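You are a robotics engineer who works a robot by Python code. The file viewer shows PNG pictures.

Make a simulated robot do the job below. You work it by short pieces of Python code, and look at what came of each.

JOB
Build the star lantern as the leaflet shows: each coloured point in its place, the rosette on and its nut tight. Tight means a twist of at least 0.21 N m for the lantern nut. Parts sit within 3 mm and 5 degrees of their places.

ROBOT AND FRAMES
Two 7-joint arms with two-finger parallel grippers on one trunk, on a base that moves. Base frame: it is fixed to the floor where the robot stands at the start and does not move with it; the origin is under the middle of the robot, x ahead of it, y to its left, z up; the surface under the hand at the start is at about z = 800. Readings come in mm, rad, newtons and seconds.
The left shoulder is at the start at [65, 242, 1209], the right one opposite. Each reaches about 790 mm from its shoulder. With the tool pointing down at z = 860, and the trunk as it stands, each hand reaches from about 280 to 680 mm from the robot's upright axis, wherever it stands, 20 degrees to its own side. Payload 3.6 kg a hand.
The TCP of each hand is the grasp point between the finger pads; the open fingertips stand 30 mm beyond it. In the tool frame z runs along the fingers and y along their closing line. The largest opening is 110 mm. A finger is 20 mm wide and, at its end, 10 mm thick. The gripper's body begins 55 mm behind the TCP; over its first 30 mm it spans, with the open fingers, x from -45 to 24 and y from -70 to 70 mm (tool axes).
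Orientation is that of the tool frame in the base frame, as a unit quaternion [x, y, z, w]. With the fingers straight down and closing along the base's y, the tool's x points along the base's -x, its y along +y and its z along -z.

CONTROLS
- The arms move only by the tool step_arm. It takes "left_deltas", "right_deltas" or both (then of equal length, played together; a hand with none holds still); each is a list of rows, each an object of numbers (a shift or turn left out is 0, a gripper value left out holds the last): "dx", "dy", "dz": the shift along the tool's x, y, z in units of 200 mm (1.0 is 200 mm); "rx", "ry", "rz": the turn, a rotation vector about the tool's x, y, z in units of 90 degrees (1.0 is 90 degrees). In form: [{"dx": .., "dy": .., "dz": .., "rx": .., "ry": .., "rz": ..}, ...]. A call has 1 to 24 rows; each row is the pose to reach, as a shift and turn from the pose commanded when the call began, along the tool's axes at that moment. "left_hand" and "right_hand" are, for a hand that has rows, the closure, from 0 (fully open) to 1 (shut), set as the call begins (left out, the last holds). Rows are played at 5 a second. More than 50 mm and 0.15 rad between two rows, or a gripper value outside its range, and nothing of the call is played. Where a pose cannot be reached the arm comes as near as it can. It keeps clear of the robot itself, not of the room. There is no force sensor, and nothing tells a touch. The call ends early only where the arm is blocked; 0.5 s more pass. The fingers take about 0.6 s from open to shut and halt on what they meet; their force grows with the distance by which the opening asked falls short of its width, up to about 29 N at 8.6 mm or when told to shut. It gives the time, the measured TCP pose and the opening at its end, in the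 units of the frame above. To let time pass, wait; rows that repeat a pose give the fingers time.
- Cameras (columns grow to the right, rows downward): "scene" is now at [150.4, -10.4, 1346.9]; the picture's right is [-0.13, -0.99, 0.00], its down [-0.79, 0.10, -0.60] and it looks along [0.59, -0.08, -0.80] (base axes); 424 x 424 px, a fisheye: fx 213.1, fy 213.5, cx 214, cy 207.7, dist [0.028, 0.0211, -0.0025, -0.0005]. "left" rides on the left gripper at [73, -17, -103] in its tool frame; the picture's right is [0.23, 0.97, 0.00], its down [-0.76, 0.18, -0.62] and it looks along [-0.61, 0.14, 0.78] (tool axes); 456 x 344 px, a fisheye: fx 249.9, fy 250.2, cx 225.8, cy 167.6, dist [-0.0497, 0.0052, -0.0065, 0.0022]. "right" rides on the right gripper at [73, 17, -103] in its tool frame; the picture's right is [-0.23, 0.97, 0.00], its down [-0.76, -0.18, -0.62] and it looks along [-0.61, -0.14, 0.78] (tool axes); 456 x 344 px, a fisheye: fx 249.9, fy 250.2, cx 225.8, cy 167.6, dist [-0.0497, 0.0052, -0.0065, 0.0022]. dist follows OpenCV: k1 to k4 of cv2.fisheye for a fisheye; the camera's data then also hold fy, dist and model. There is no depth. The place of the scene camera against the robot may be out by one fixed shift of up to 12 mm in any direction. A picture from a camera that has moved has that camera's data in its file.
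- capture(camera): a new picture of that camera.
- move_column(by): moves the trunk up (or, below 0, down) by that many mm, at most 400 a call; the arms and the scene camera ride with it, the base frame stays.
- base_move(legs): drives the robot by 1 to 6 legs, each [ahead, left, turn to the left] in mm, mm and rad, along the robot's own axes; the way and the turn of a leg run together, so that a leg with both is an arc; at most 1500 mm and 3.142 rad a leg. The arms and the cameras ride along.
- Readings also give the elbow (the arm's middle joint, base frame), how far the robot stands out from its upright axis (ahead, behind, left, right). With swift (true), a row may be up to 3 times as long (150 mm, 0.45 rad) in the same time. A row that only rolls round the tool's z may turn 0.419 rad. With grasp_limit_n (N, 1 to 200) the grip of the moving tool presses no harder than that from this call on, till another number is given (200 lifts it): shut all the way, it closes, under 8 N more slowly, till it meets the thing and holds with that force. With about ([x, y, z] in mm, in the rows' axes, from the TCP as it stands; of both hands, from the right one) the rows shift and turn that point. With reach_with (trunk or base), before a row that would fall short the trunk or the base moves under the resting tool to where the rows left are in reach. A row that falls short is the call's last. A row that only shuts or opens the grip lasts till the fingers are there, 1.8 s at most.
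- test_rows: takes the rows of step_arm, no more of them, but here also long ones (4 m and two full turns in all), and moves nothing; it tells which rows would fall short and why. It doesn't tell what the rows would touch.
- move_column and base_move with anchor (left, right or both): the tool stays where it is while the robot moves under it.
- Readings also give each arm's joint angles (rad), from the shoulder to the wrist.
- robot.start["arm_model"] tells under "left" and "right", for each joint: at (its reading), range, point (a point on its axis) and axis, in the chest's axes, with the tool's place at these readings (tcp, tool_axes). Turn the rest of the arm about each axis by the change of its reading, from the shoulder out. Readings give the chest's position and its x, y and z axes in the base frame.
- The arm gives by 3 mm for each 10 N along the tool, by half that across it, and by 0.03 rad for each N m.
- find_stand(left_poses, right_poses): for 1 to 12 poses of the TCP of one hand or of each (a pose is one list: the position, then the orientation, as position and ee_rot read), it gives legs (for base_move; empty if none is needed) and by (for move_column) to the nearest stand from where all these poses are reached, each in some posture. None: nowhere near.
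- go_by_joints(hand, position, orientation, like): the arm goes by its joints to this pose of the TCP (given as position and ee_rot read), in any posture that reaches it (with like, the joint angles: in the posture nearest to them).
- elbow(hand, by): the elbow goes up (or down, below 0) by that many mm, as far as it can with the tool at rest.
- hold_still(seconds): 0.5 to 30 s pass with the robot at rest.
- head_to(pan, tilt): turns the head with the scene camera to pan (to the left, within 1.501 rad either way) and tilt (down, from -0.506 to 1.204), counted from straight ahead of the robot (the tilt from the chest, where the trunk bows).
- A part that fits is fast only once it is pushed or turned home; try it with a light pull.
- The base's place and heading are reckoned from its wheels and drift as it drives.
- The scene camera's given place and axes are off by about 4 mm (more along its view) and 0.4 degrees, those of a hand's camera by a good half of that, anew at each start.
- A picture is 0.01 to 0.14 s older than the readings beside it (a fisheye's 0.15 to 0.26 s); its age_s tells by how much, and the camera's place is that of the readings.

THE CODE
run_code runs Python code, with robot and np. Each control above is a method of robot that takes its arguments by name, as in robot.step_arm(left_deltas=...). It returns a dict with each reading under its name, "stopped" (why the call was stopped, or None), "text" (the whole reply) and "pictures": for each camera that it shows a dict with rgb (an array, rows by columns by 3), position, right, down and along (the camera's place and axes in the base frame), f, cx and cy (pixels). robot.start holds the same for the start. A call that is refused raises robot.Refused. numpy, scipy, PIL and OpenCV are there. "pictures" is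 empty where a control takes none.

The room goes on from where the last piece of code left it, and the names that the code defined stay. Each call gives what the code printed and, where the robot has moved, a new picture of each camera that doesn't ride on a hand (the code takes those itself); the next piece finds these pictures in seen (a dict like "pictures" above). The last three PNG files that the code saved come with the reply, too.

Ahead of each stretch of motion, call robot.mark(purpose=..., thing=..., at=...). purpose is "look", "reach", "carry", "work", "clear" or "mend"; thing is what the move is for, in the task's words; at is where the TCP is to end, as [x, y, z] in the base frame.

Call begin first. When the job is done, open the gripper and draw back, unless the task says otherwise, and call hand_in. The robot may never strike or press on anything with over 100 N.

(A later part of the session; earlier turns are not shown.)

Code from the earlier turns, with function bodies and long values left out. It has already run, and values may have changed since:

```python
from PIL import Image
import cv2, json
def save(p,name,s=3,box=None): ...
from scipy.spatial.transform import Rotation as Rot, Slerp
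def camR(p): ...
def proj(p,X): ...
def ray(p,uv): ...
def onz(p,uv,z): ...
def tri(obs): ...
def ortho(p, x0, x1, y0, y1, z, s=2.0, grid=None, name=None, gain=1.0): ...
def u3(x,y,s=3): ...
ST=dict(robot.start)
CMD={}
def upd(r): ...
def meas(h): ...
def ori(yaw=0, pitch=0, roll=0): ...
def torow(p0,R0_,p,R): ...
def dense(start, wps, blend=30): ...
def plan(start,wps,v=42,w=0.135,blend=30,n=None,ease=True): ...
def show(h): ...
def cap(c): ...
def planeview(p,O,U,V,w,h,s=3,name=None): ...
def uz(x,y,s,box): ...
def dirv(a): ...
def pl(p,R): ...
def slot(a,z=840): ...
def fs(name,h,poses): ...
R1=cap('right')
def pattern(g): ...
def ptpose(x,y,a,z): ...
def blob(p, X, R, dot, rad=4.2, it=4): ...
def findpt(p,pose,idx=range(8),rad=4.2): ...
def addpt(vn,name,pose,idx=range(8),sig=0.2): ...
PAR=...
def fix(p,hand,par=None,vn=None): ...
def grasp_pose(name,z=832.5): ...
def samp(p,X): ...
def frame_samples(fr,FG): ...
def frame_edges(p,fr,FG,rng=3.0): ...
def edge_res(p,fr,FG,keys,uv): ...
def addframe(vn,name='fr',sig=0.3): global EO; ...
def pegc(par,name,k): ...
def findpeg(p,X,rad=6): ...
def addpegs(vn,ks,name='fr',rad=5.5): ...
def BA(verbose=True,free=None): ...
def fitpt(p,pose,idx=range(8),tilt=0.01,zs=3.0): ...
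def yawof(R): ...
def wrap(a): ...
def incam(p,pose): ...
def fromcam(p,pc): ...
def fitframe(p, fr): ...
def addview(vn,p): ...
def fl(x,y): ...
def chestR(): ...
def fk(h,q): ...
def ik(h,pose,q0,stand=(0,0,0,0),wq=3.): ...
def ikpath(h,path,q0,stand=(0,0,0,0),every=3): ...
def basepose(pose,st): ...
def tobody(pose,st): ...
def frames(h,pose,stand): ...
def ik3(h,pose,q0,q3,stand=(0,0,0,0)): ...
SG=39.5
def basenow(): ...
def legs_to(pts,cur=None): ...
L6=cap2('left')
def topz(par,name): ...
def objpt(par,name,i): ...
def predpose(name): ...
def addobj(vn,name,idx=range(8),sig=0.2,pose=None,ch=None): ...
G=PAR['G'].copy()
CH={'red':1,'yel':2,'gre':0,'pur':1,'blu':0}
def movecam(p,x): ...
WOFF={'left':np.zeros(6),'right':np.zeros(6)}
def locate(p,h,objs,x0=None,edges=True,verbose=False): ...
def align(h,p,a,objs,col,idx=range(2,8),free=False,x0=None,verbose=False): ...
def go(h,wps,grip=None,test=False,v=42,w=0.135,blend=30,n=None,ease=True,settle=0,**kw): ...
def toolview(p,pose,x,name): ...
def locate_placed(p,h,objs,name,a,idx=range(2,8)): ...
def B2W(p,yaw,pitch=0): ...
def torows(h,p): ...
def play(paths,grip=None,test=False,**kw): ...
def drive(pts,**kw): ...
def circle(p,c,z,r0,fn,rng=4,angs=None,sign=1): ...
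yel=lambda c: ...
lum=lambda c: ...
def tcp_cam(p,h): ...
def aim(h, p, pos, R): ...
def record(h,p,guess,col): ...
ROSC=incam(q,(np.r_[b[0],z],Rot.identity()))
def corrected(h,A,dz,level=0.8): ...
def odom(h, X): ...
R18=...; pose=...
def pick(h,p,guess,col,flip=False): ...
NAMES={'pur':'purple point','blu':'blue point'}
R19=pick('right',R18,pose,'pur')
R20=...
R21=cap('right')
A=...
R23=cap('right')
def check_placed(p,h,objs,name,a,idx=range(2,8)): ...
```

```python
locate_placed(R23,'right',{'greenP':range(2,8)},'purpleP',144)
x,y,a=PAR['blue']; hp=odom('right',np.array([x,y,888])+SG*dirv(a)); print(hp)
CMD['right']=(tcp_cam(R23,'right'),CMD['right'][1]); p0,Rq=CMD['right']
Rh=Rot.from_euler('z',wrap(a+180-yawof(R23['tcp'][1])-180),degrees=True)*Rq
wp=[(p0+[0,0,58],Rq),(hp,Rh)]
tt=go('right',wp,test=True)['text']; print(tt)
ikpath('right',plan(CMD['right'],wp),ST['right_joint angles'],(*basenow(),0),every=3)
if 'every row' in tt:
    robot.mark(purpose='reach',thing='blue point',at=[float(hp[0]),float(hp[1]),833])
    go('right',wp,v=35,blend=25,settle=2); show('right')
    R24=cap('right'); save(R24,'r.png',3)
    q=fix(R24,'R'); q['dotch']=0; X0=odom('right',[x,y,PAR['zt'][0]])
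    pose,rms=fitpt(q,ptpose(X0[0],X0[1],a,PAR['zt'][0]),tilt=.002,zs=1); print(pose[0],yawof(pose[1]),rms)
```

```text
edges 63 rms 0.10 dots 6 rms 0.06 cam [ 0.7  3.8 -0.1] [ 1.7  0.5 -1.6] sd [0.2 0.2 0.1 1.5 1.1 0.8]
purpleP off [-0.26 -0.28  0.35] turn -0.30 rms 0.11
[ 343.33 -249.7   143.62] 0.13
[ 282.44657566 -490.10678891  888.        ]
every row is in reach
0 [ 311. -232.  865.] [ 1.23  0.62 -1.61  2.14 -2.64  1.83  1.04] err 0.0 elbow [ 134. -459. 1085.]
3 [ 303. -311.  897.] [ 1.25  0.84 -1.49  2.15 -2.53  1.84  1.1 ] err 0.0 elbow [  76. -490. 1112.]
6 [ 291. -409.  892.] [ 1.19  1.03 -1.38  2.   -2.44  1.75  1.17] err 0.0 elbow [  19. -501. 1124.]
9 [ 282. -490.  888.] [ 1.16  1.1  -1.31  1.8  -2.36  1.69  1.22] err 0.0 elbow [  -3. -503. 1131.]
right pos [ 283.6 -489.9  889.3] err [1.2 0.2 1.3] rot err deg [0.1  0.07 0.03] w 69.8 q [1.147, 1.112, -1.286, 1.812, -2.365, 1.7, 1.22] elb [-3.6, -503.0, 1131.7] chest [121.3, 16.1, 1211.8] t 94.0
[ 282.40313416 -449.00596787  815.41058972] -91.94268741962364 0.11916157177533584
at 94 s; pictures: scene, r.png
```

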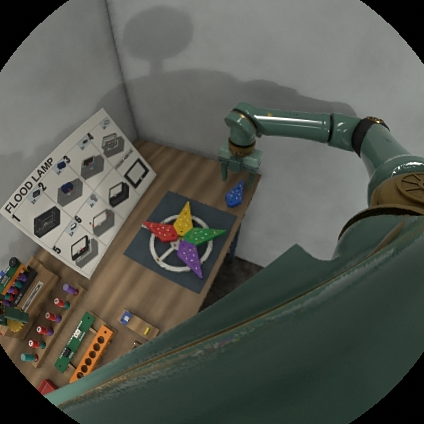

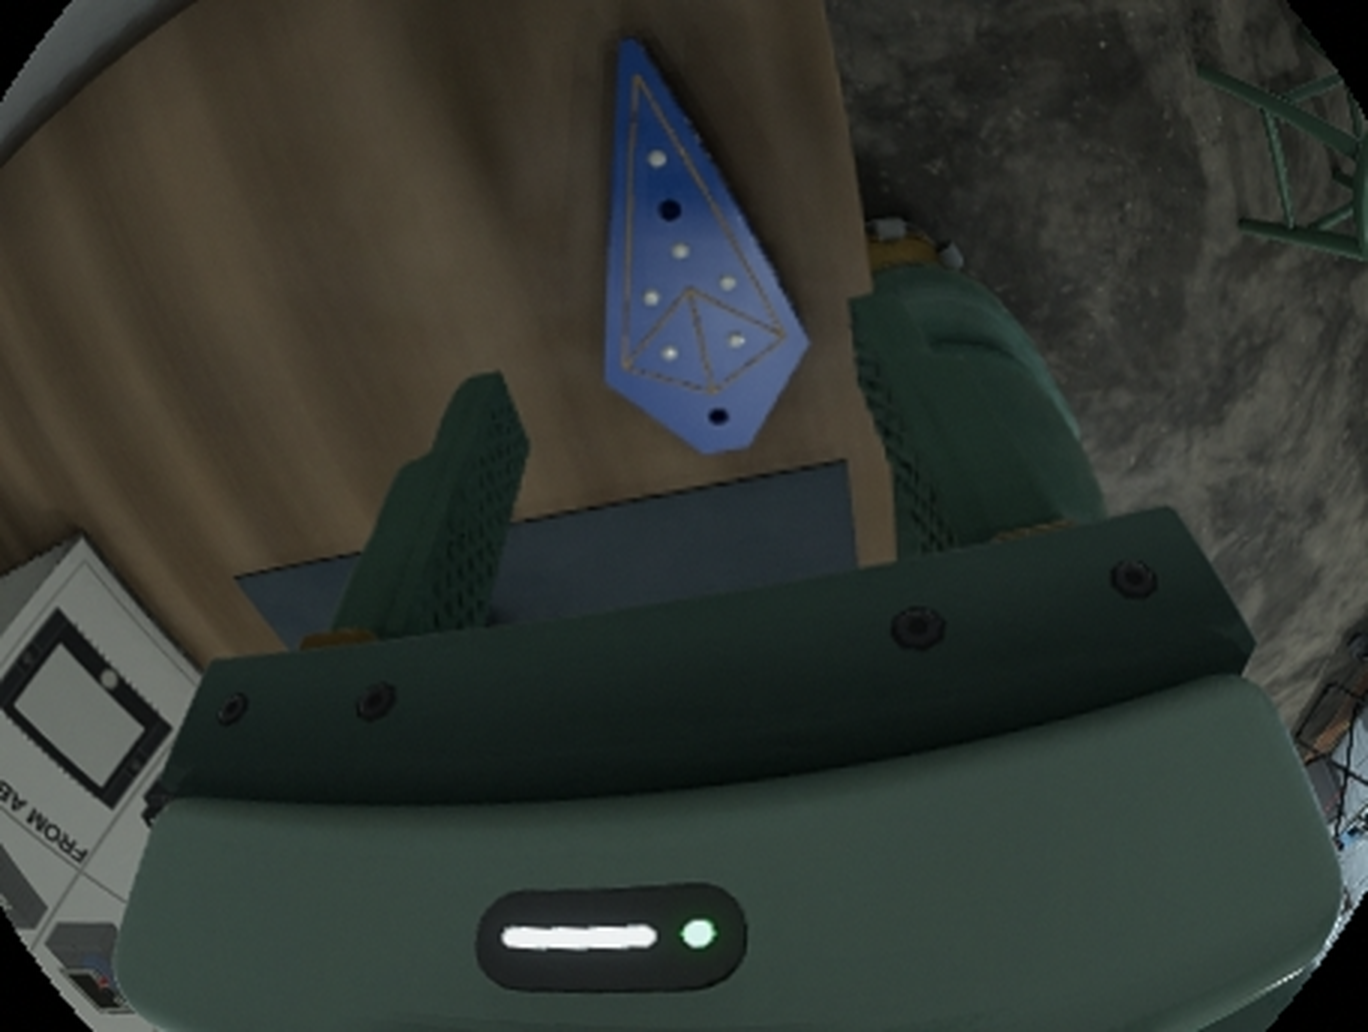

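```python
def pick(h,p,guess,col,flip=False):
    q=fix(p,h[0].upper()); q['dotch']=CH[col]; pose,rms=fitpt(q,guess,tilt=.002,zs=2); a=yawof(pose[1])
    CMD[h]=(tcp_cam(p,h),CMD[h][1])
    gp=(pose[0]+SG*dirv(a)+[0,0,17.9],Rot.from_euler('z',wrap(a-(180 if flip else 0)-(yawof(p['tcp'][1])+180)),degrees=True)*CMD[h][1]); print('grasp',gp[0].round(1),round(rms,2))
    robot.mark(purpose='reach',thing=NAMES[col],at=gp[0].tolist())
    r=go(h,[(gp[0]+[0,0,25],gp[1]),gp],v=22,blend=15); show(h)
    if r['stopped']: return None
    go(h,[gp],grip=1,n=1,grasp_limit_n=22,settle=2); show(h)
    p2=cap(h); record(h,p2,pose,col); return p2
R25=pick('right',R24,pose,'blu',True); save(R25,'r2.png',2)
if R25 is not None and 45<ST['right_gripper_width']<52:
    p0,Rq=CMD['right']; hv=odom('right',slot(72,890))
    robot.mark(purpose='carry',thing='blue point',at=slot(72,842).tolist())
    turn=(252-(yawof(R25['tcp'][1])+180))%360; print('turn',turn)
    Z=lambda d:Rot.from_euler('z',d,degrees=True)
    wp=[(p0+[0,0,60],Rq),(np.array([345,-350,905.]),Z(turn/2)*Rq),(hv,Z(turn)*Rq)]
    tt=go('right',wp,test=True)['text']; print(tt)
    if 'every row' in tt:
        go('right',wp,v=32,w=.142,blend=30,settle=2); show('right')
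        R26=cap('right'); save(R26,'r.png',3)
```

```text
grasp [ 281.1 -488.5  833.3] 0.12
right pos [ 279.8 -485.7  833.6] err [-1.3  2.8  0.3] rot err deg [-0.23  0.08  0.03] w 69.8 q [1.033, 1.063, -1.299, 1.738, -2.398, 1.566, 1.278] elb [1.0, -495.6, 1108.7] chest [121.3, 16.2, 1211.9] t 95.3
right pos [ 279.9 -486.1  833.6] err [-1.2  2.4  0.3] rot err deg [-0.23 -0.08  0.03] w 49.1 q [1.033, 1.063, -1.297, 1.737, -2.396, 1.564, 1.276] elb [2.0, -496.4, 1106.6] chest [121.3, 16.1, 1211.9] t 96.6
held [-39.18   1.45  18.26] -90.91 rms 0.14 tilt [0.15 0.1 ]
turn 163.9446106468693
every row is in reach
right pos [ 377.2 -207.6  889.3] err [-2.2  0.4 -0.7] rot err deg [-0.11  0.06  0.21] w 49.1 q [1.515, 0.396, -1.801, 1.936, -2.327, 1.628, -0.703] elb [212.6, -433.3, 1147.6] chest [121.4, 16.2, 1211.8] t 102.2
at 102 s; pictures: scene, r2.png, r.png
```

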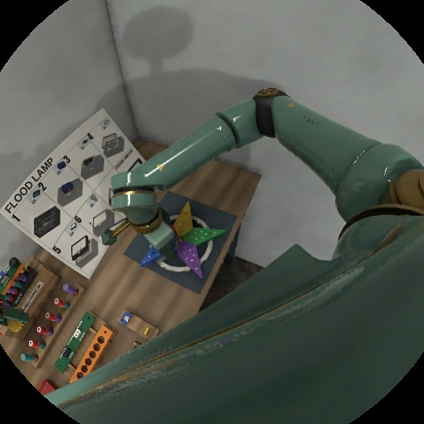

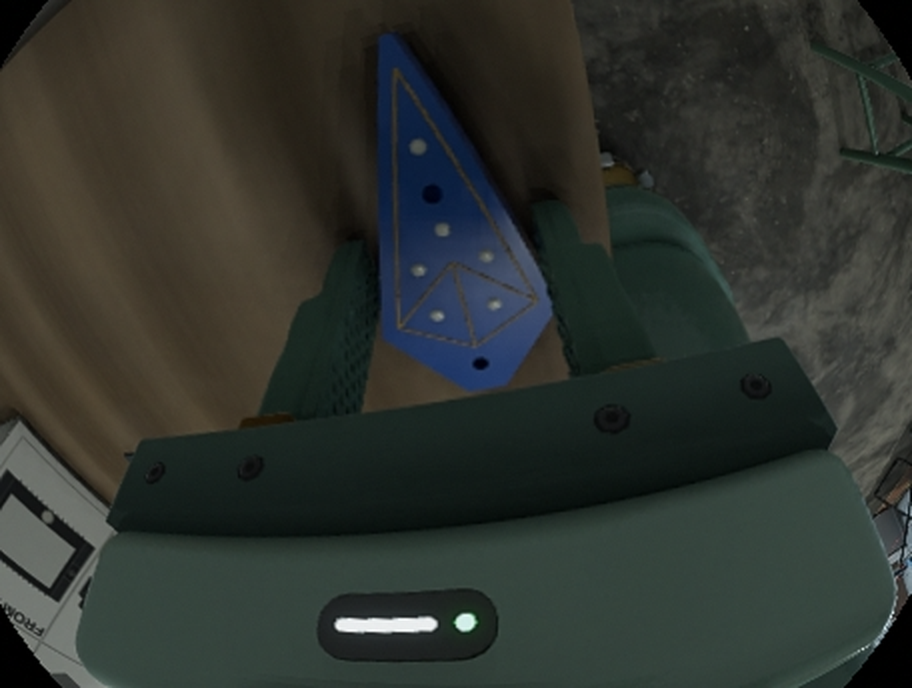

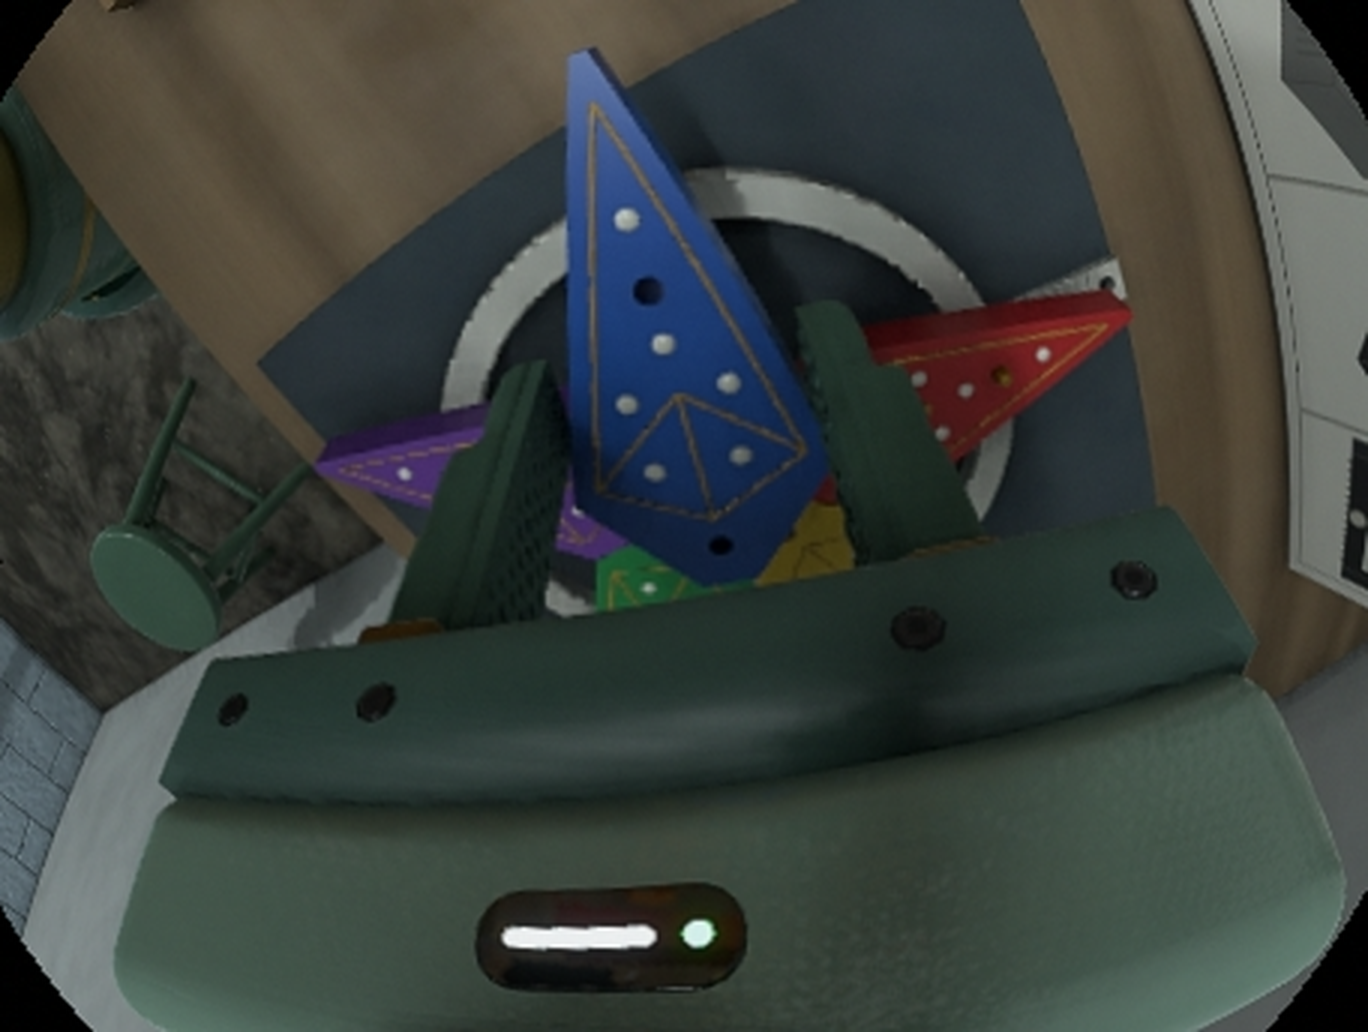

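```python
PAR['th']=np.array([14.55])
objsB={'redP':[6,7],'purpleP':[7],'greenP':[2]}
A=align('right',R26,72,objsB,'blu',idx=range(0,8),verbose=True)
go('right',[corrected('right',A,22.5-A['gap'])],v=12,settle=2); show('right')
R27=cap('right'); save(R27,'r.png',3)
A=align('right',R27,72,{'redP':[6,7],'purpleP':[7]},'blu',idx=range(0,8),verbose=True)
```

```text
[(('redP', 6), [0.1, -0.1]), (('redP', 7), [0.1, 0.0]), (('purpleP', 7), [-0.1, 0.1])]
edges 41 rms 0.20 dots 3 rms 0.10 cam [ 0.2  4.3 -0.2] [-1.1  1.8 -5. ] sd [0.6 0.4 0.3 2.3 2.5 1.9]
slip [-0.14  0.45 -0.02] [ 0.    0.   -0.11] rms 0.15 tilt [0.15 0.3 ] | shift [ 1.46 -2.08] turn -0.71 gap 45.9
right pos [ 380.1 -209.   865. ] err [-0.8  1.2 -1.6] rot err deg [-0.35  0.18  0.44] w 49.1 q [1.471, 0.391, -1.824, 1.892, -2.354, 1.588, -0.698] elb [214.4, -428.0, 1135.9] chest [121.4, 16.2, 1211.9] t 103.3
[(('redP', 6), [0.0, -0.1]), (('redP', 7), [0.1, -0.0]), (('purpleP', 7), [-0.1, -0.1])]
edges 35 rms 0.15 dots 3 rms 0.06 cam [ 1.6  4.1 -0.7] [-0.7 -0.3 -4.6] sd [0.5 0.4 0.3 2.4 2.2 1.8]
slip [-0.14  0.43 -0.02] [ 0.    0.   -0.11] rms 0.17 tilt [0.1  0.29] | shift [-0.32  1.35] turn -0.27 gap 21.9
at 103 s; pictures: scene, r.png
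```

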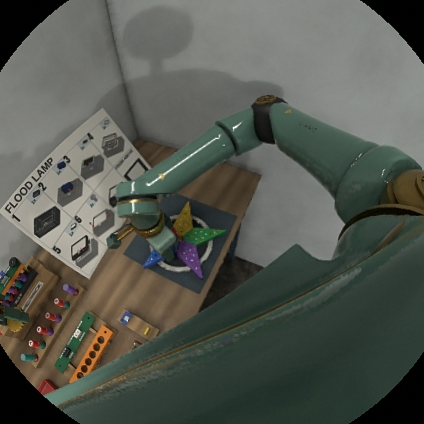

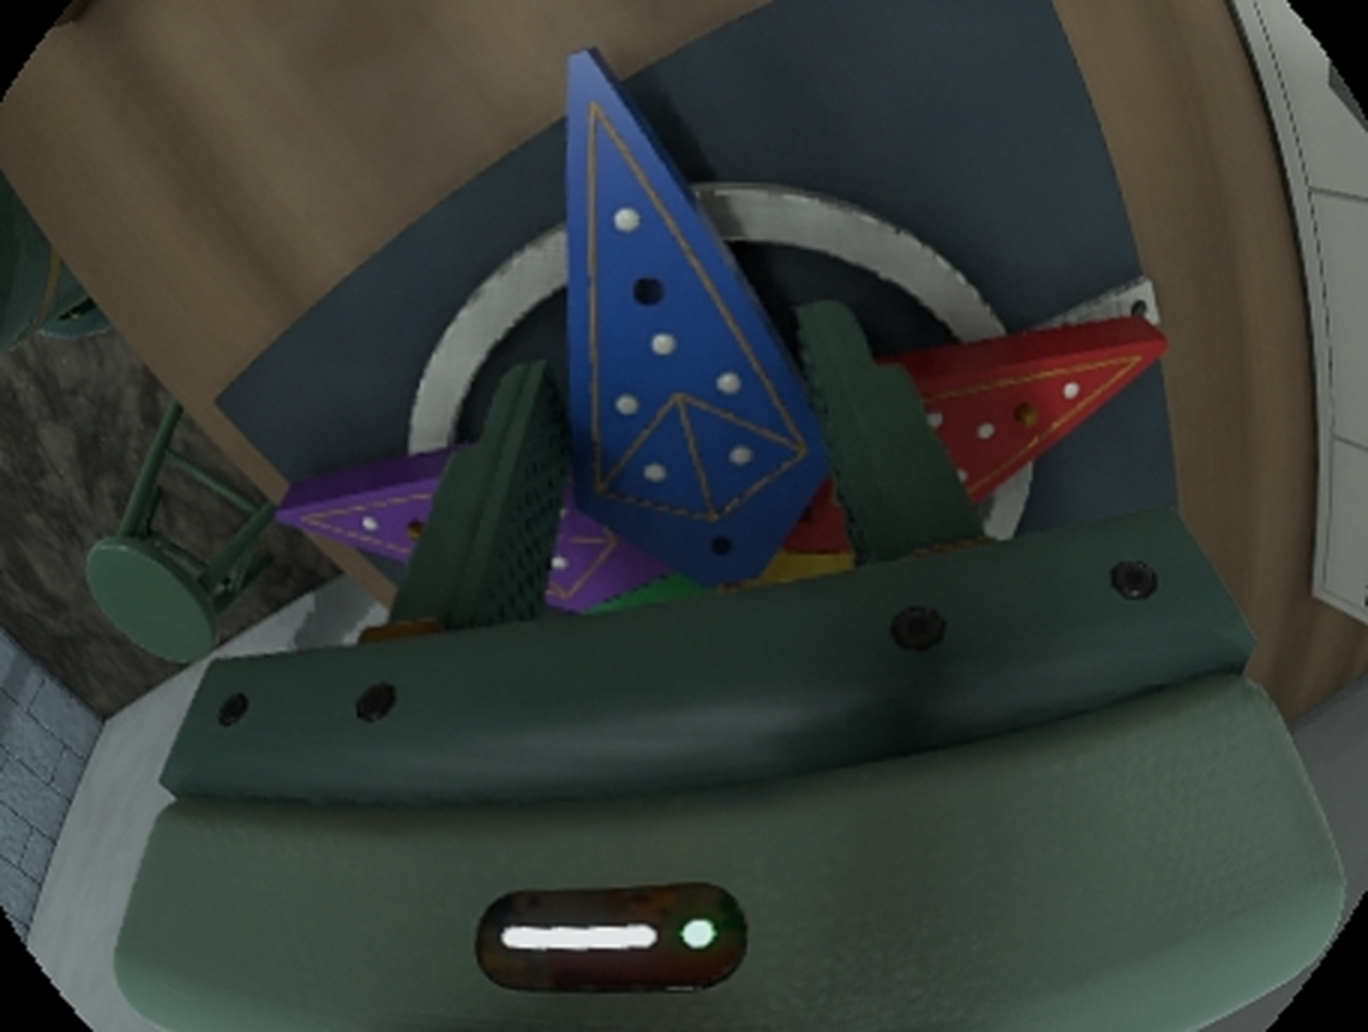

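```python
go('right',[corrected('right',A,-2)],n=1,settle=2); show('right')
R28=cap('right')
A=align('right',R28,72,{'redP':[6,7],'purpleP':[7]},'blu',idx=range(0,8))
if np.abs(A['d']).max()<0.5 and abs(A['da'])<.4:
    go('right',[corrected('right',A,-1.5),corrected('right',A,-A['gap']-0.2)],v=4,blend=0,settle=2); show('right')
    R29=cap('right'); save(R29,'r.png',3)
    A=align('right',R29,72,{'redP':[6,7],'purpleP':[7]},'blu',free=True)
```

```text
right pos [ 379.2 -208.9  863.7] err [-1.3  0.1 -0.9] rot err deg [-0.29  0.05  0.21] w 49.1 q [1.464, 0.396, -1.824, 1.899, -2.365, 1.581, -0.681] elb [210.7, -428.4, 1135.1] chest [121.4, 16.2, 1211.9] t 104.4
edges 36 rms 0.16 dots 3 rms 0.10 cam [ 1.1  4.3 -0.6] [-1.3  0.2 -4.8] sd [0.5 0.4 0.3 2.4 2.3 1.9]
slip [-0.14  0.43 -0.02] [ 0.    0.   -0.12] rms 0.17 tilt [-0.43  0.06] | shift [ 0.09 -0.51] turn 0.24 gap 19.9
at 104 s; pictures: scene
```

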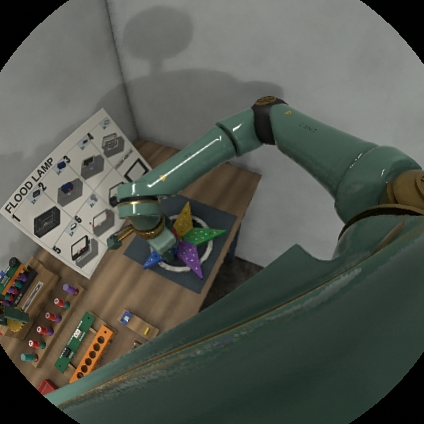

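```python
A['d']=A['d']*0.6; A['da']*=0.6
go('right',[corrected('right',A,-1.0,.5),corrected('right',A,-A['gap']-0.2,.5)],v=3.5,blend=0,settle=2); show('right')
R29=cap('right'); save(R29,'r.png',3)
A=align('right',R29,72,{'redP':[6,7],'purpleP':[7]},'blu',free=True)
```

```text
right pos [ 379.5 -208.9  843.6] err [-1.2  0.4 -0.9] rot err deg [-0.24  0.32  0.07] w 49.1 q [1.426, 0.384, -1.84, 1.85, -2.372, 1.55, -0.693] elb [209.6, -429.1, 1124.3] chest [121.1, 16.3, 1211.9] t 106.2
edges 24 rms 0.20 dots 3 rms 0.14 cam [ 1.2  3.9 -0.7] [-1.  -0.7 -5.8] sd [0.6 0.5 0.3 2.9 2.5 2.4]
slip [-0.36  0.15 -0.79] [ 0.14  0.11 -0.13] rms 0.05 tilt [ 0.39 -0.28] | shift [0.36 0.35] turn 0.27 gap -0.1
at 106 s; pictures: scene, r.png
```

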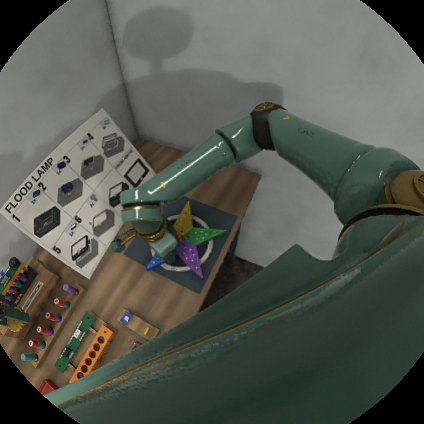

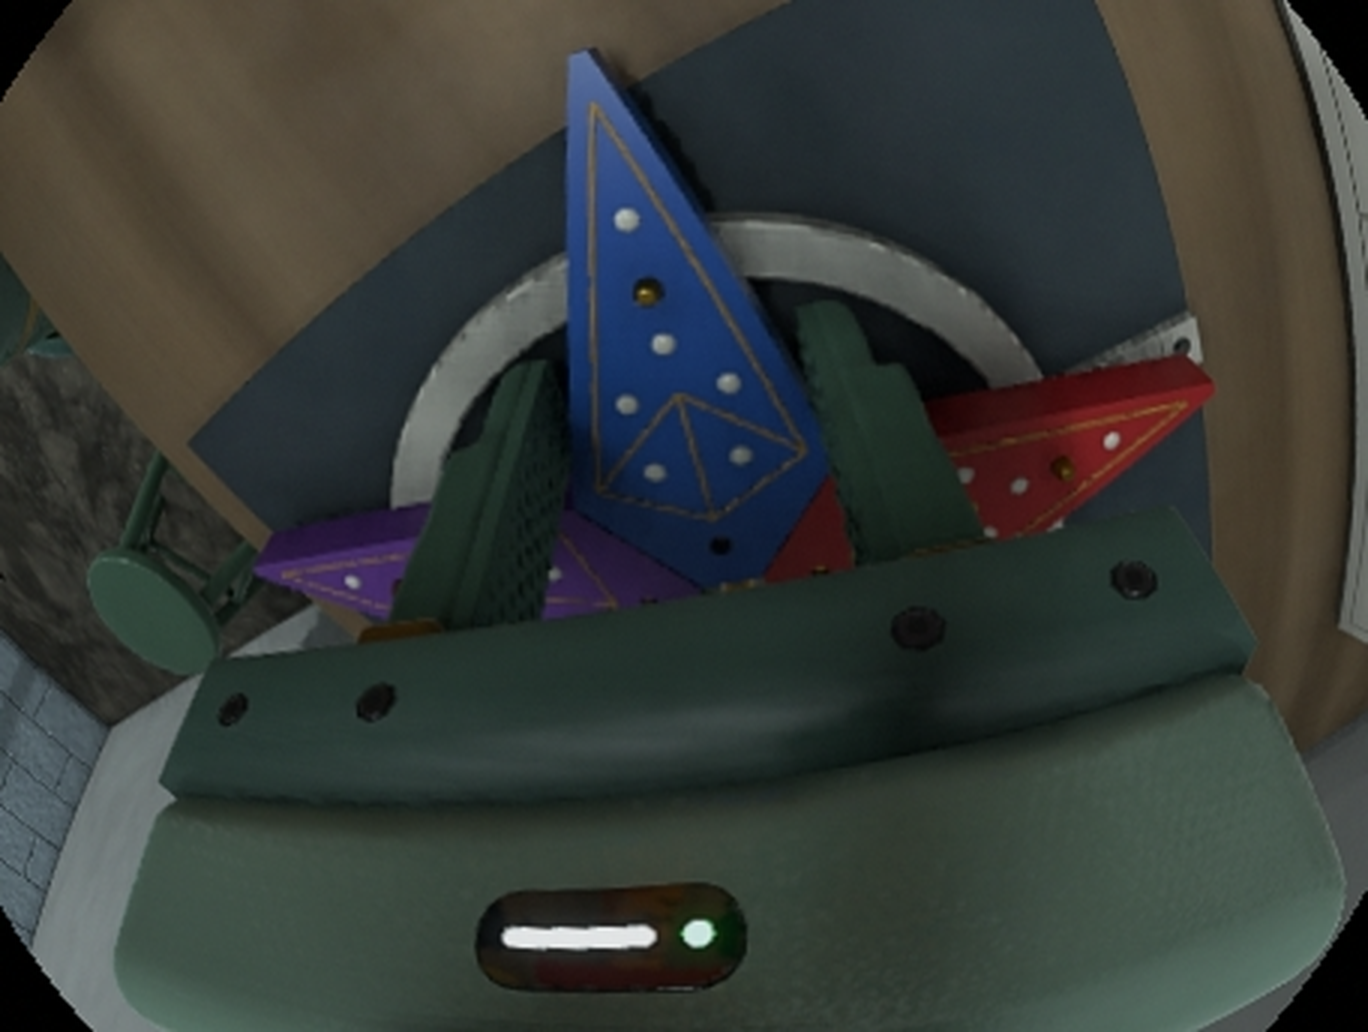

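```python
robot.mark(purpose='clear',thing='blue point',at=(CMD['right'][0]+[0,0,60]).tolist())
go('right',[CMD['right']],grip=0.4,n=1)
R30=cap('right'); check_placed(R30,'right',{'redP':[6,7],'purpleP':[7]},'blueP',72)
def sideview(q,c,z0,z1,w=30,s=12,gain=1.3):
    d=np.r_[c[:2]-q['position'][:2],0]; d/=np.linalg.norm(d); U=np.cross(d,[0,0,1])
    im=planeview(q,np.r_[c[:2],z1]-w*U,U,[0,0,-1],2*w,z1-z0,s); im=np.clip(im*gain,0,255).astype(np.uint8)
    for z in range(int(np.ceil(z0/5)*5),int(z1),5): r=int((z1-z)*s); cv2.line(im,(0,r),(40,r),(255,255,0),1); cv2.putText(im,str(z),(42,r+4),0,.45,(255,255,0))
    cv2.line(im,(w*s,0),(w*s,15),(255,0,0),1); return im
ims=[]
sv=WOFF['right'].copy()
for p,x0 in((R1,[0]*6),(R18,[2,3,0,0,0,0])):
    q,info=locate(p,'right',{} if p is R1 else {'redP':range(2,8)},x0=x0); print(info); ims.append(sideview(q,PAR['fr'],800,865))
WOFF['right']=sv
ims[0]=sideview(fix(L6,'L',vn='L6'),PAR['fr'],800,865)
Image.fromarray(np.hstack(ims)).save('o.png')
Z=lambda d:Rot.from_euler('z',d,degrees=True)
Cc=np.r_[PAR['fr'][:2],0]
Rhold=ori(108,45); zt_=Rhold.apply([0,0,1]); tipc=Cc+112*dirv(-72)+[0,0,817]; HOLDP=tipc-30*zt_; print(HOLDP)
pre=(odom('right',HOLDP-45*zt_),Rhold)
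CMD['right']=(tcp_cam(R30,'right'),CMD['right'][1]); p0,Rq=CMD['right']
rp=plan(CMD['right'],[(p0+[0,0,65],Rq),(np.array([395,-330,925.]),ori(175,18)),pre],blend=30,w=.142)
print(len(rp),play({'right':rp},test=True)['text'])
ikpath('right',rp,ST['right_joint angles'],(*basenow(),0),every=4)
```

```text
edges 16 rms 0.13 dots 2 rms 0.10 cam [ 1.6  4.5 -0.9] [-0.6  0.2 -3.6] sd [0.6 0.5 0.3 2.9 2.5 2.5]
blueP inner [-0.36 -0.41 -0.12] outer [-0.12 -0.49  0.  ] tilt [ 0.02 -0.13] rms 0.03
edges 34 rms 0.12 dots 0 rms 0.00 cam [0.1 0.1 0.3] [ 0.2 -0.2  2.5] sd [0.9 0.6 0.8 2.5 2.7 3.8]
edges 40 rms 0.12 dots 6 rms 0.06 cam [ 0.9  3.4 -0.3] [-0.   5.6  3.4] sd [0.4 0.4 0.3 1.1 1.2 1.9]
[ 402.69240094 -389.25771181  838.21320344]
21 every row is in reach
0 [ 380. -210.  866.] [ 1.47  0.39 -1.82  1.88 -2.34  1.58 -0.7 ] err 0.0 elbow [ 209. -430. 1135.]
4 [ 385. -251.  914.] [ 1.56  0.44 -1.74  1.83 -2.25  1.78 -0.48] err 0.0 elbow [ 203. -442. 1163.]
8 [ 391. -300.  921.] [ 1.56  0.46 -1.71  1.65 -2.21  1.93 -0.23] err 0.0 elbow [ 197. -447. 1164.]
12 [ 398. -346.  916.] [ 1.51  0.48 -1.66  1.37 -2.12  2.04 -0.05] err 0.0 elbow [ 192. -448. 1153.]
16 [ 405. -388.  891.] [ 1.41  0.44 -1.58  0.94 -1.97  2.12  0.  ] err 0.0 elbow [ 196. -437. 1125.]
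20 [ 412. -424.  870.] [ 1.35  0.27 -1.57  0.32 -1.89  2.28 -0.1 ] err 0.1 elbow [ 229. -397. 1104.]
at 107 s; pictures: scene, o.png
```

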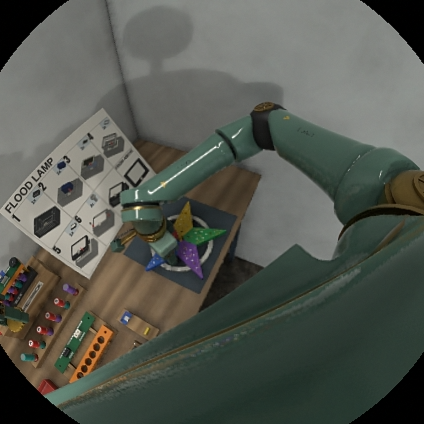

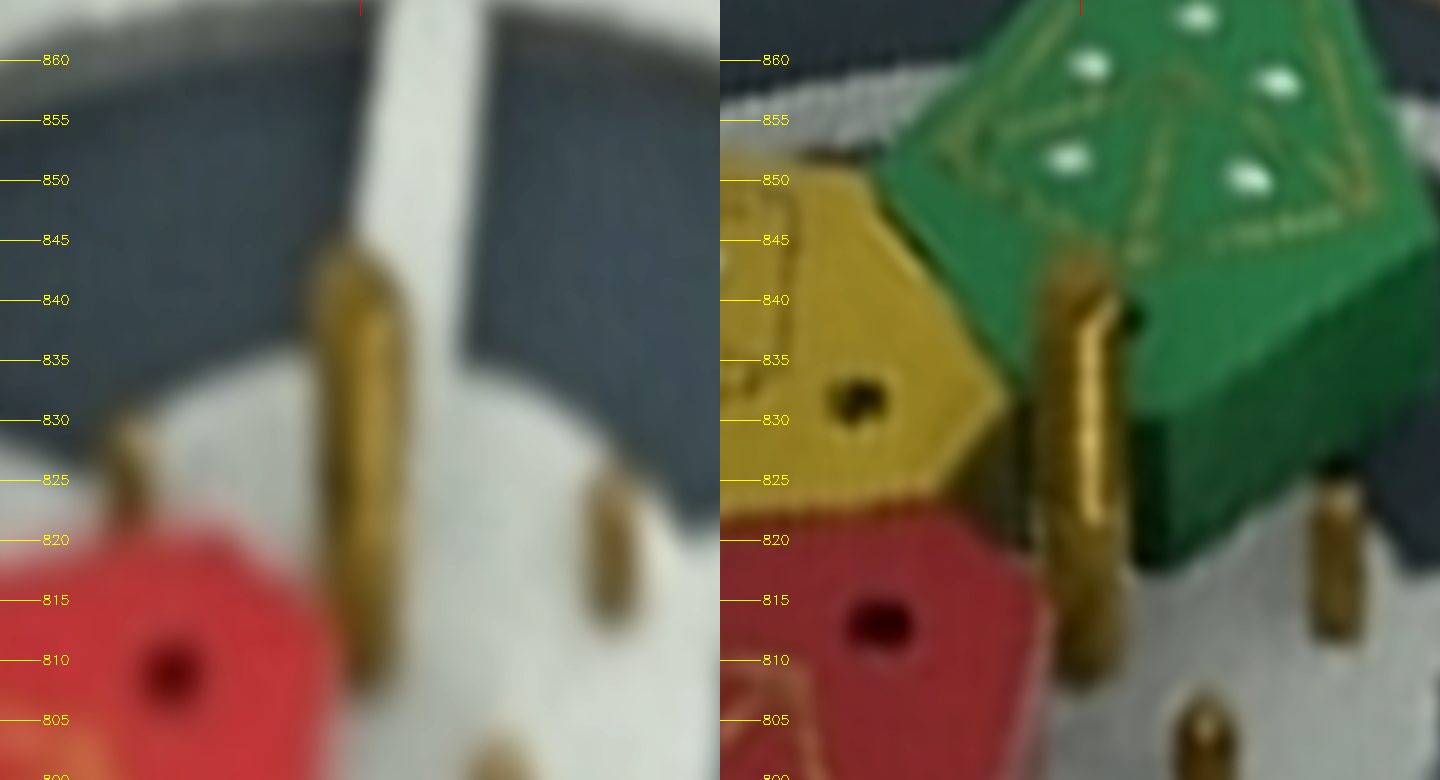

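```python
st=(*basenow(),0)
for nm,a,pit in(('yellow',-72,45),('yellow',-72,42),('green',-144,45),('green',-144,50)):
    Rh=ori(a+180,pit); zt_=Rh.apply([0,0,1]); hp=Cc+112*dirv(a)+[0,0,817]-30*zt_
    mid=(np.array([385,-320,930.]),ori(175,15)) if a==-72 else (np.array([330,-310,930.]),ori(140,15))
    rp=plan(CMD['right'],[(p0+[0,0,65],Rq),mid,(hp+[0,0,40],Rh),(hp,Rh)],blend=30,w=.142)
    print(nm,pit,len(rp),play({'right':rp},test=True)['text'])
    ikpath('right',rp,ST['right_joint angles'],st,every=6)
```

```text
yellow 45 22 every row is in reach
0 [ 380. -210.  866.] [ 1.47  0.39 -1.82  1.88 -2.34  1.58 -0.7 ] err 0.0 elbow [ 209. -430. 1135.]
6 [ 383. -269.  920.] [ 1.55  0.47 -1.71  1.81 -2.25  1.84 -0.31] err 0.0 elbow [ 194. -449. 1162.]
12 [ 388. -331.  922.] [ 1.5   0.52 -1.62  1.52 -2.15  2.01  0.05] err 0.0 elbow [ 180. -456. 1151.]
18 [ 399. -376.  888.] [ 1.33  0.49 -1.47  0.99 -1.92  2.09  0.23] err 0.0 elbow [ 178. -445. 1109.]
21 [ 403. -389.  838.] [ 1.24  0.38 -1.44  0.65 -1.87  2.08  0.2 ] err 0.0 elbow [ 194. -418. 1081.]
yellow 42 22 every row is in reach
0 [ 380. -210.  866.] [ 1.47  0.39 -1.82  1.88 -2.34  1.58 -0.7 ] err 0.0 elbow [ 209. -430. 1134.]
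6 [ 383. -269.  920.] [ 1.55  0.47 -1.71  1.81 -2.25  1.84 -0.32] err 0.0 elbow [ 194. -449. 1162.]
12 [ 388. -330.  922.] [ 1.5   0.52 -1.62  1.53 -2.16  2.01  0.06] err 0.0 elbow [ 180. -457. 1152.]
18 [ 399. -375.  889.] [ 1.33  0.51 -1.45  1.05 -1.94  2.06  0.29] err 0.0 elbow [ 172. -449. 1109.]
21 [ 402. -388.  839.] [ 1.23  0.43 -1.41  0.77 -1.89  2.02  0.3 ] err 0.0 elbow [ 182. -428. 1081.]
green 45 30 every row is in reach
0 [ 380. -210.  867.] [ 1.47  0.39 -1.82  1.88 -2.34  1.58 -0.7 ] err 0.0 elbow [ 209. -430. 1135.]
6 [ 361. -248.  917.] [ 1.5   0.52 -1.68  1.93 -2.28  1.82 -0.19] err 0.0 elbow [ 182. -455. 1149.]
12 [ 339. -292.  926.] [ 1.4   0.66 -1.53  1.91 -2.25  1.95  0.4 ] err 0.0 elbow [ 138. -476. 1134.]
18 [ 310. -318.  916.] [ 1.11  0.9  -1.23  1.96 -2.12  1.78  1.02] err 0.0 elbow [  51. -490. 1098.]
24 [ 276. -332.  893.] [ 0.61  1.18 -0.9   2.1  -1.86  1.16  1.73] err 0.0 elbow [ -66. -481. 1094.]
29 [ 254. -341.  838.] [ 0.27  1.27 -0.85  2.1  -1.82  0.57  2.24] err 0.0 elbow [-111. -467. 1099.]
green 50 30 every row is in reach
0 [ 380. -210.  867.] [ 1.47  0.39 -1.82  1.88 -2.34  1.58 -0.7 ] err 0.0 elbow [ 209. -430. 1135.]
6 [ 360. -249.  917.] [ 1.5   0.52 -1.68  1.93 -2.28  1.82 -0.19] err 0.0 elbow [ 181. -455. 1149.]
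12 [ 339. -292.  926.] [ 1.4   0.66 -1.53  1.91 -2.25  1.95  0.41] err 0.0 elbow [ 137. -476. 1134.]
18 [ 309. -318.  916.] [ 1.1   0.91 -1.21  1.95 -2.09  1.77  1.01] err 0.0 elbow [  47. -490. 1097.]
24 [ 275. -333.  892.] [ 0.57  1.2  -0.88  2.08 -1.75  1.09  1.65] err 0.0 elbow [ -73. -480. 1096.]
29 [ 252. -342.  836.] [ 0.22  1.27 -0.84  2.05 -1.54  0.48  1.99] err 0.0 elbow [-116. -465. 1099.]
at 107 s; pictures: scene
```

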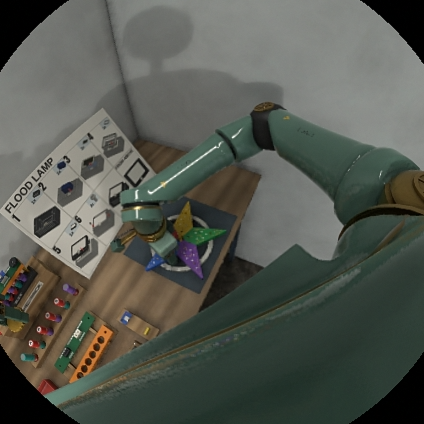

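```python
Rhold=ori(108,45); zt_=Rhold.apply([0,0,1]); HOLDP=Cc+112*dirv(-72)+[0,0,817]-30*zt_
pre=(odom('right',HOLDP+[0,0,32]),Rhold)
rp=plan(CMD['right'],[(p0+[0,0,65],Rq),(np.array([385,-320,930.]),ori(175,15)),pre],blend=30,w=.142)
WOFF['left']=np.array([1,4,0,0,0,0.])
CMD['left']=(meas('left')[0],CMD['left'][1]); print(CMD['left'][0],yawof(CMD['left'][1])+180)
lh=(Cc+[-1,-4,905],ori(108))
lp=plan(CMD['left'],[(np.array([420,-120,975.]),ori(113)),lh],blend=60,v=36)
lp=[CMD['left']]*(len(rp)+1-len(lp))+lp
print(len(rp),len(lp),min(np.linalg.norm(a[0]-b[0]) for a,b in zip(lp,rp)))
tt=play({'left':lp,'right':rp},test=True)['text']; print(tt)
ikpath('left',lp,ST['left_joint angles'],st,every=7)
if 'every row' in tt:
    robot.mark(purpose='carry',thing='rosette',at=[361,-266,856])
    play({'left':lp+[lp[-1]]*2,'right':rp}); show('left'); show('right')
    L17=cap('left'); R31=cap('right'); save(L17,'l.png',3)
    Image.fromarray(R31['rgb'][::-1,::-1]).resize((1368,1032),Image.LANCZOS).save('r.png')
```

```text
[540.5 131.9 990.1] 133.4873212678047
21 22 150.57915768445073
every row is in reach
0 [540. 132. 990.] [ 1.56  1.35 -1.53  2.33 -2.24  1.84  0.13] err 0.0 elbow [ 499.  418. 1197.]
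7 [540. 132. 990.] [ 1.56  1.35 -1.53  2.33 -2.24  1.84  0.13] err 0.0 elbow [ 499.  418. 1197.]
14 [443. -73. 978.] [ 1.55  0.55 -1.56  2.14 -2.34  1.93  0.4 ] err 0.0 elbow [ 571.  186. 1168.]
21 [ 361. -267.  905.] [ 1.43 -0.14 -1.64  1.36 -2.38  1.79  0.26] err 0.0 elbow [ 474.   -2. 1127.]
left pos [ 362.3 -268.9  909.3] err [ 1.8 -2.3  4.3] rot err deg [-0.6   0.15  0.14] w 53.8 q [1.447, -0.147, -1.648, 1.363, -2.36, 1.775, 0.269] elb [474.4, -0.5, 1131.0] chest [120.6, 16.1, 1212.0] t 111.7
right pos [ 402.1 -393.4  870.2] err [ 0.3  0.3 -0. ] rot err deg [-0.15  0.13  0.12] w 66.1 q [1.292, 0.478, -1.466, 0.819, -1.815, 2.079, 0.295] elb [182.7, -438.7, 1099.4] chest [120.6, 16.1, 1212.0] t 111.7
at 112 s; pictures: scene, l.png, r.png
```

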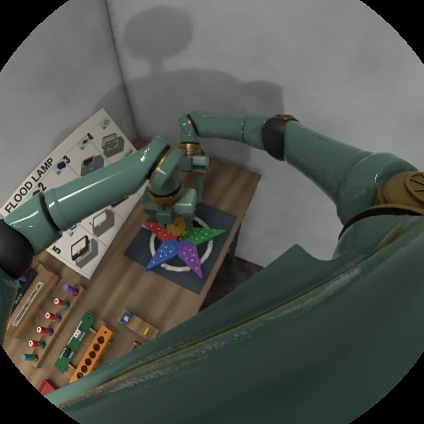

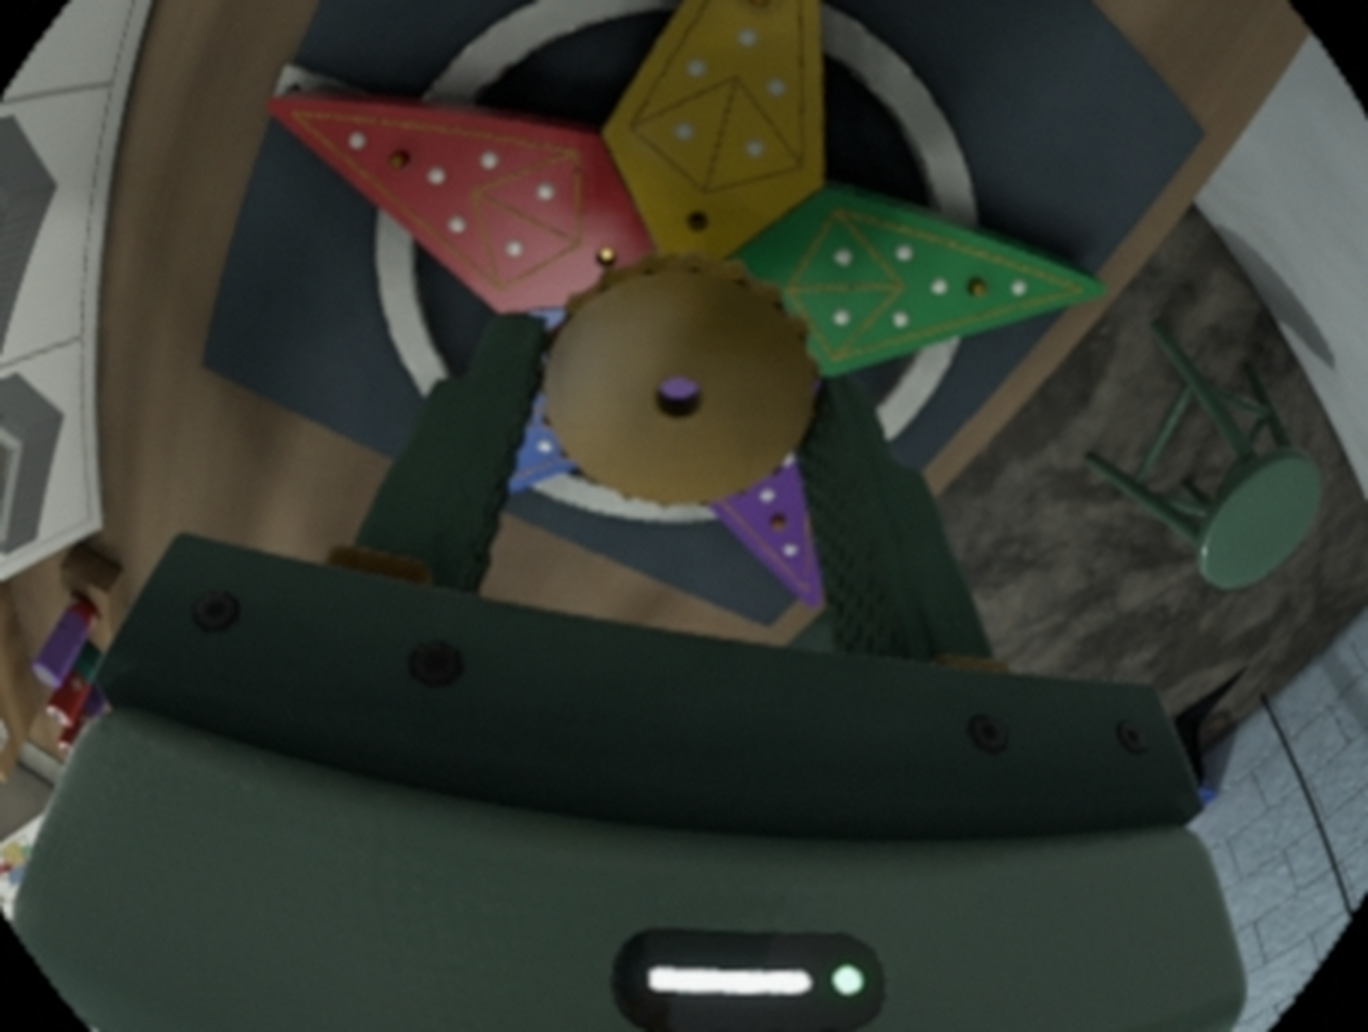

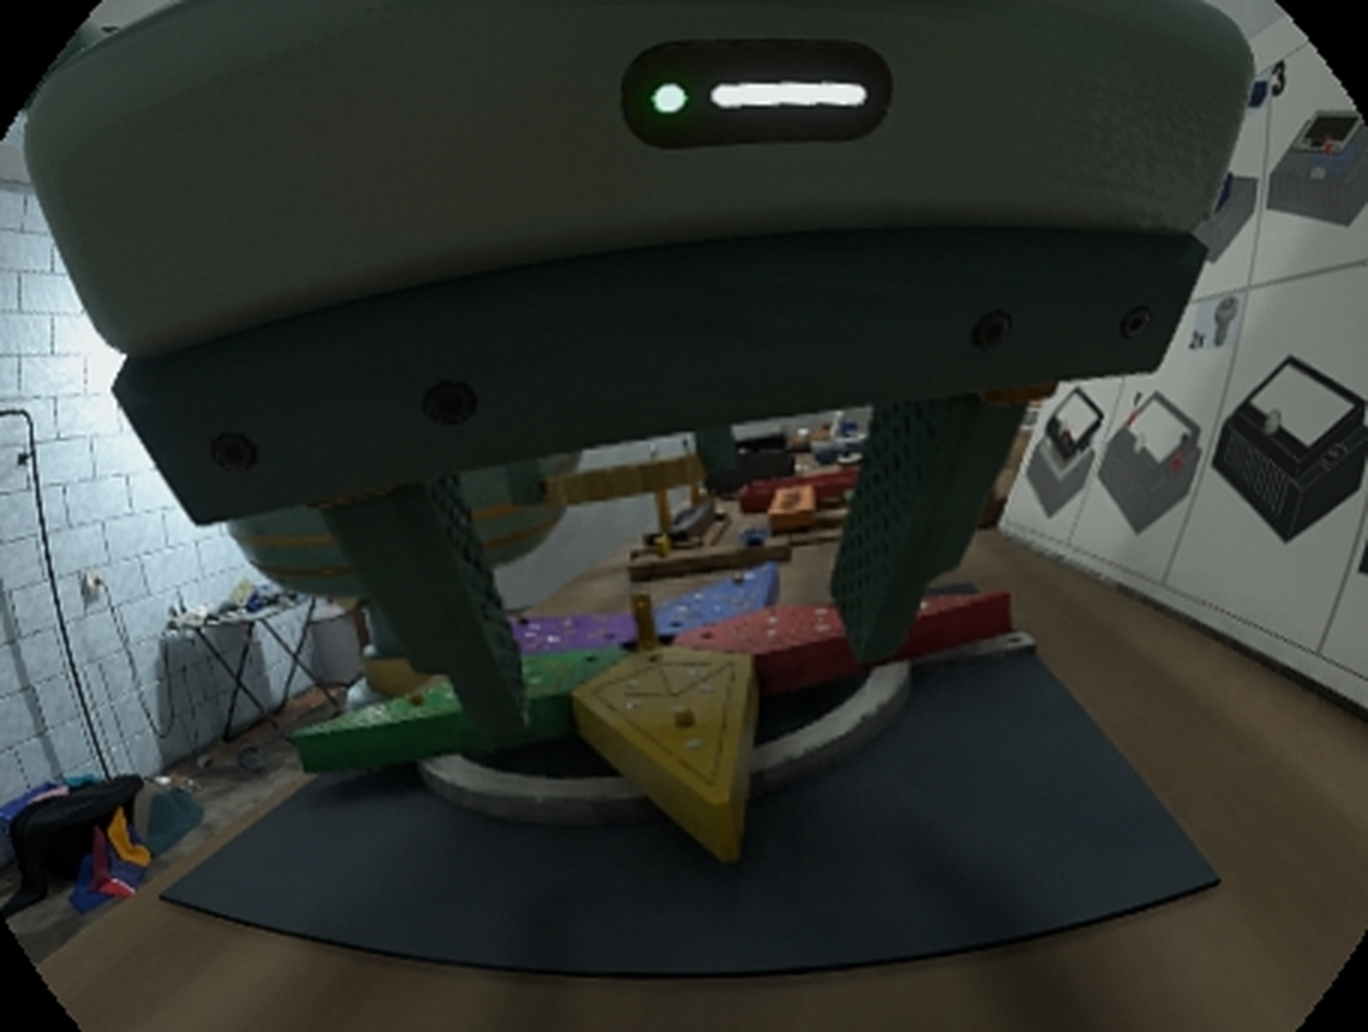

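```python
locate_placed(R30,'right',{'redP':[6,7],'purpleP':[7]},'blueP',72,idx=range(2,8))
allP={'redP':range(2,8),'yellowP':range(2,7),'greenP':range(2,8),'purpleP':[6,7]}
def ros_left(p,objs=allP):
    q,info=locate(p,'left',objs); print(info)
    X,Rr=fromcam(q,ROSC); z=X[2]
    b=circle(q,X,z,4.2,yel,2.5,sign=-1); 
    d=np.degrees(np.arctan2(*(X-q['position'])[[1,0]])); a=circle(q,b[0],z,27,yel,3,angs=np.r_[d-60:d+61:5,d+120:d+241:5])
    print('z',round(z,2),'hole',b,'rim',a); return q,np.r_[b[0],z]
qL,X=ros_left(L17)
qR,info=locate(R31,'right',{'redP':[2,3,4,5],'yellowP':[4,5,6,7]},verbose=True); print(info)
im=sideview(qR,PAR['fr'],815,895,45,12,2.0); Image.fromarray(im).save('o.png')
```

```text
edges 16 rms 0.13 dots 2 rms 0.10 cam [ 1.6  4.5 -0.9] [-0.6  0.2 -3.6] sd [0.6 0.5 0.3 2.9 2.5 2.5]
blueP off [-0.37 -0.44 -0.12] turn -0.22 rms 0.03
[ 368.02 -242.02   71.7 ] 0.04
edges 54 rms 0.21 dots 19 rms 0.16 cam [-2.7  2.7 -1.5] [ 8.2  3.4 -7.1] sd [0.2 0.2 0.1 1.  1.1 0.7]
z 883.67 hole (array([ 363.16389083, -265.83234122]), np.float64(3.9674454153410275), 60, np.float64(0.15872076210211628)) rim (array([ 363.63303822, -266.70247176]), np.float64(28.056712040450645), 43, np.float64(0.34225652141889995))
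[(('redP', 2), [-0.2, 0.5]), (('redP', 3), [0.1, -0.1]), (('redP', 4), [0.1, 0.0]), (('redP', 5), [0.0, 0.2]), (('yellowP', 4), [0.1, -0.4]), (('yellowP', 5), [-0.3, 0.2]), (('yellowP', 6), [0.0, -0.3]), (('yellowP', 7), [0.0, -0.1])]
edges 1 rms 0.00 dots 8 rms 0.21 cam [-2.4  6.3 -3.1] [  6.6  -2.3 -13. ] sd [0.7 0.9 0.9 3.  3.1 2.9]
at 112 s; pictures: o.png
```

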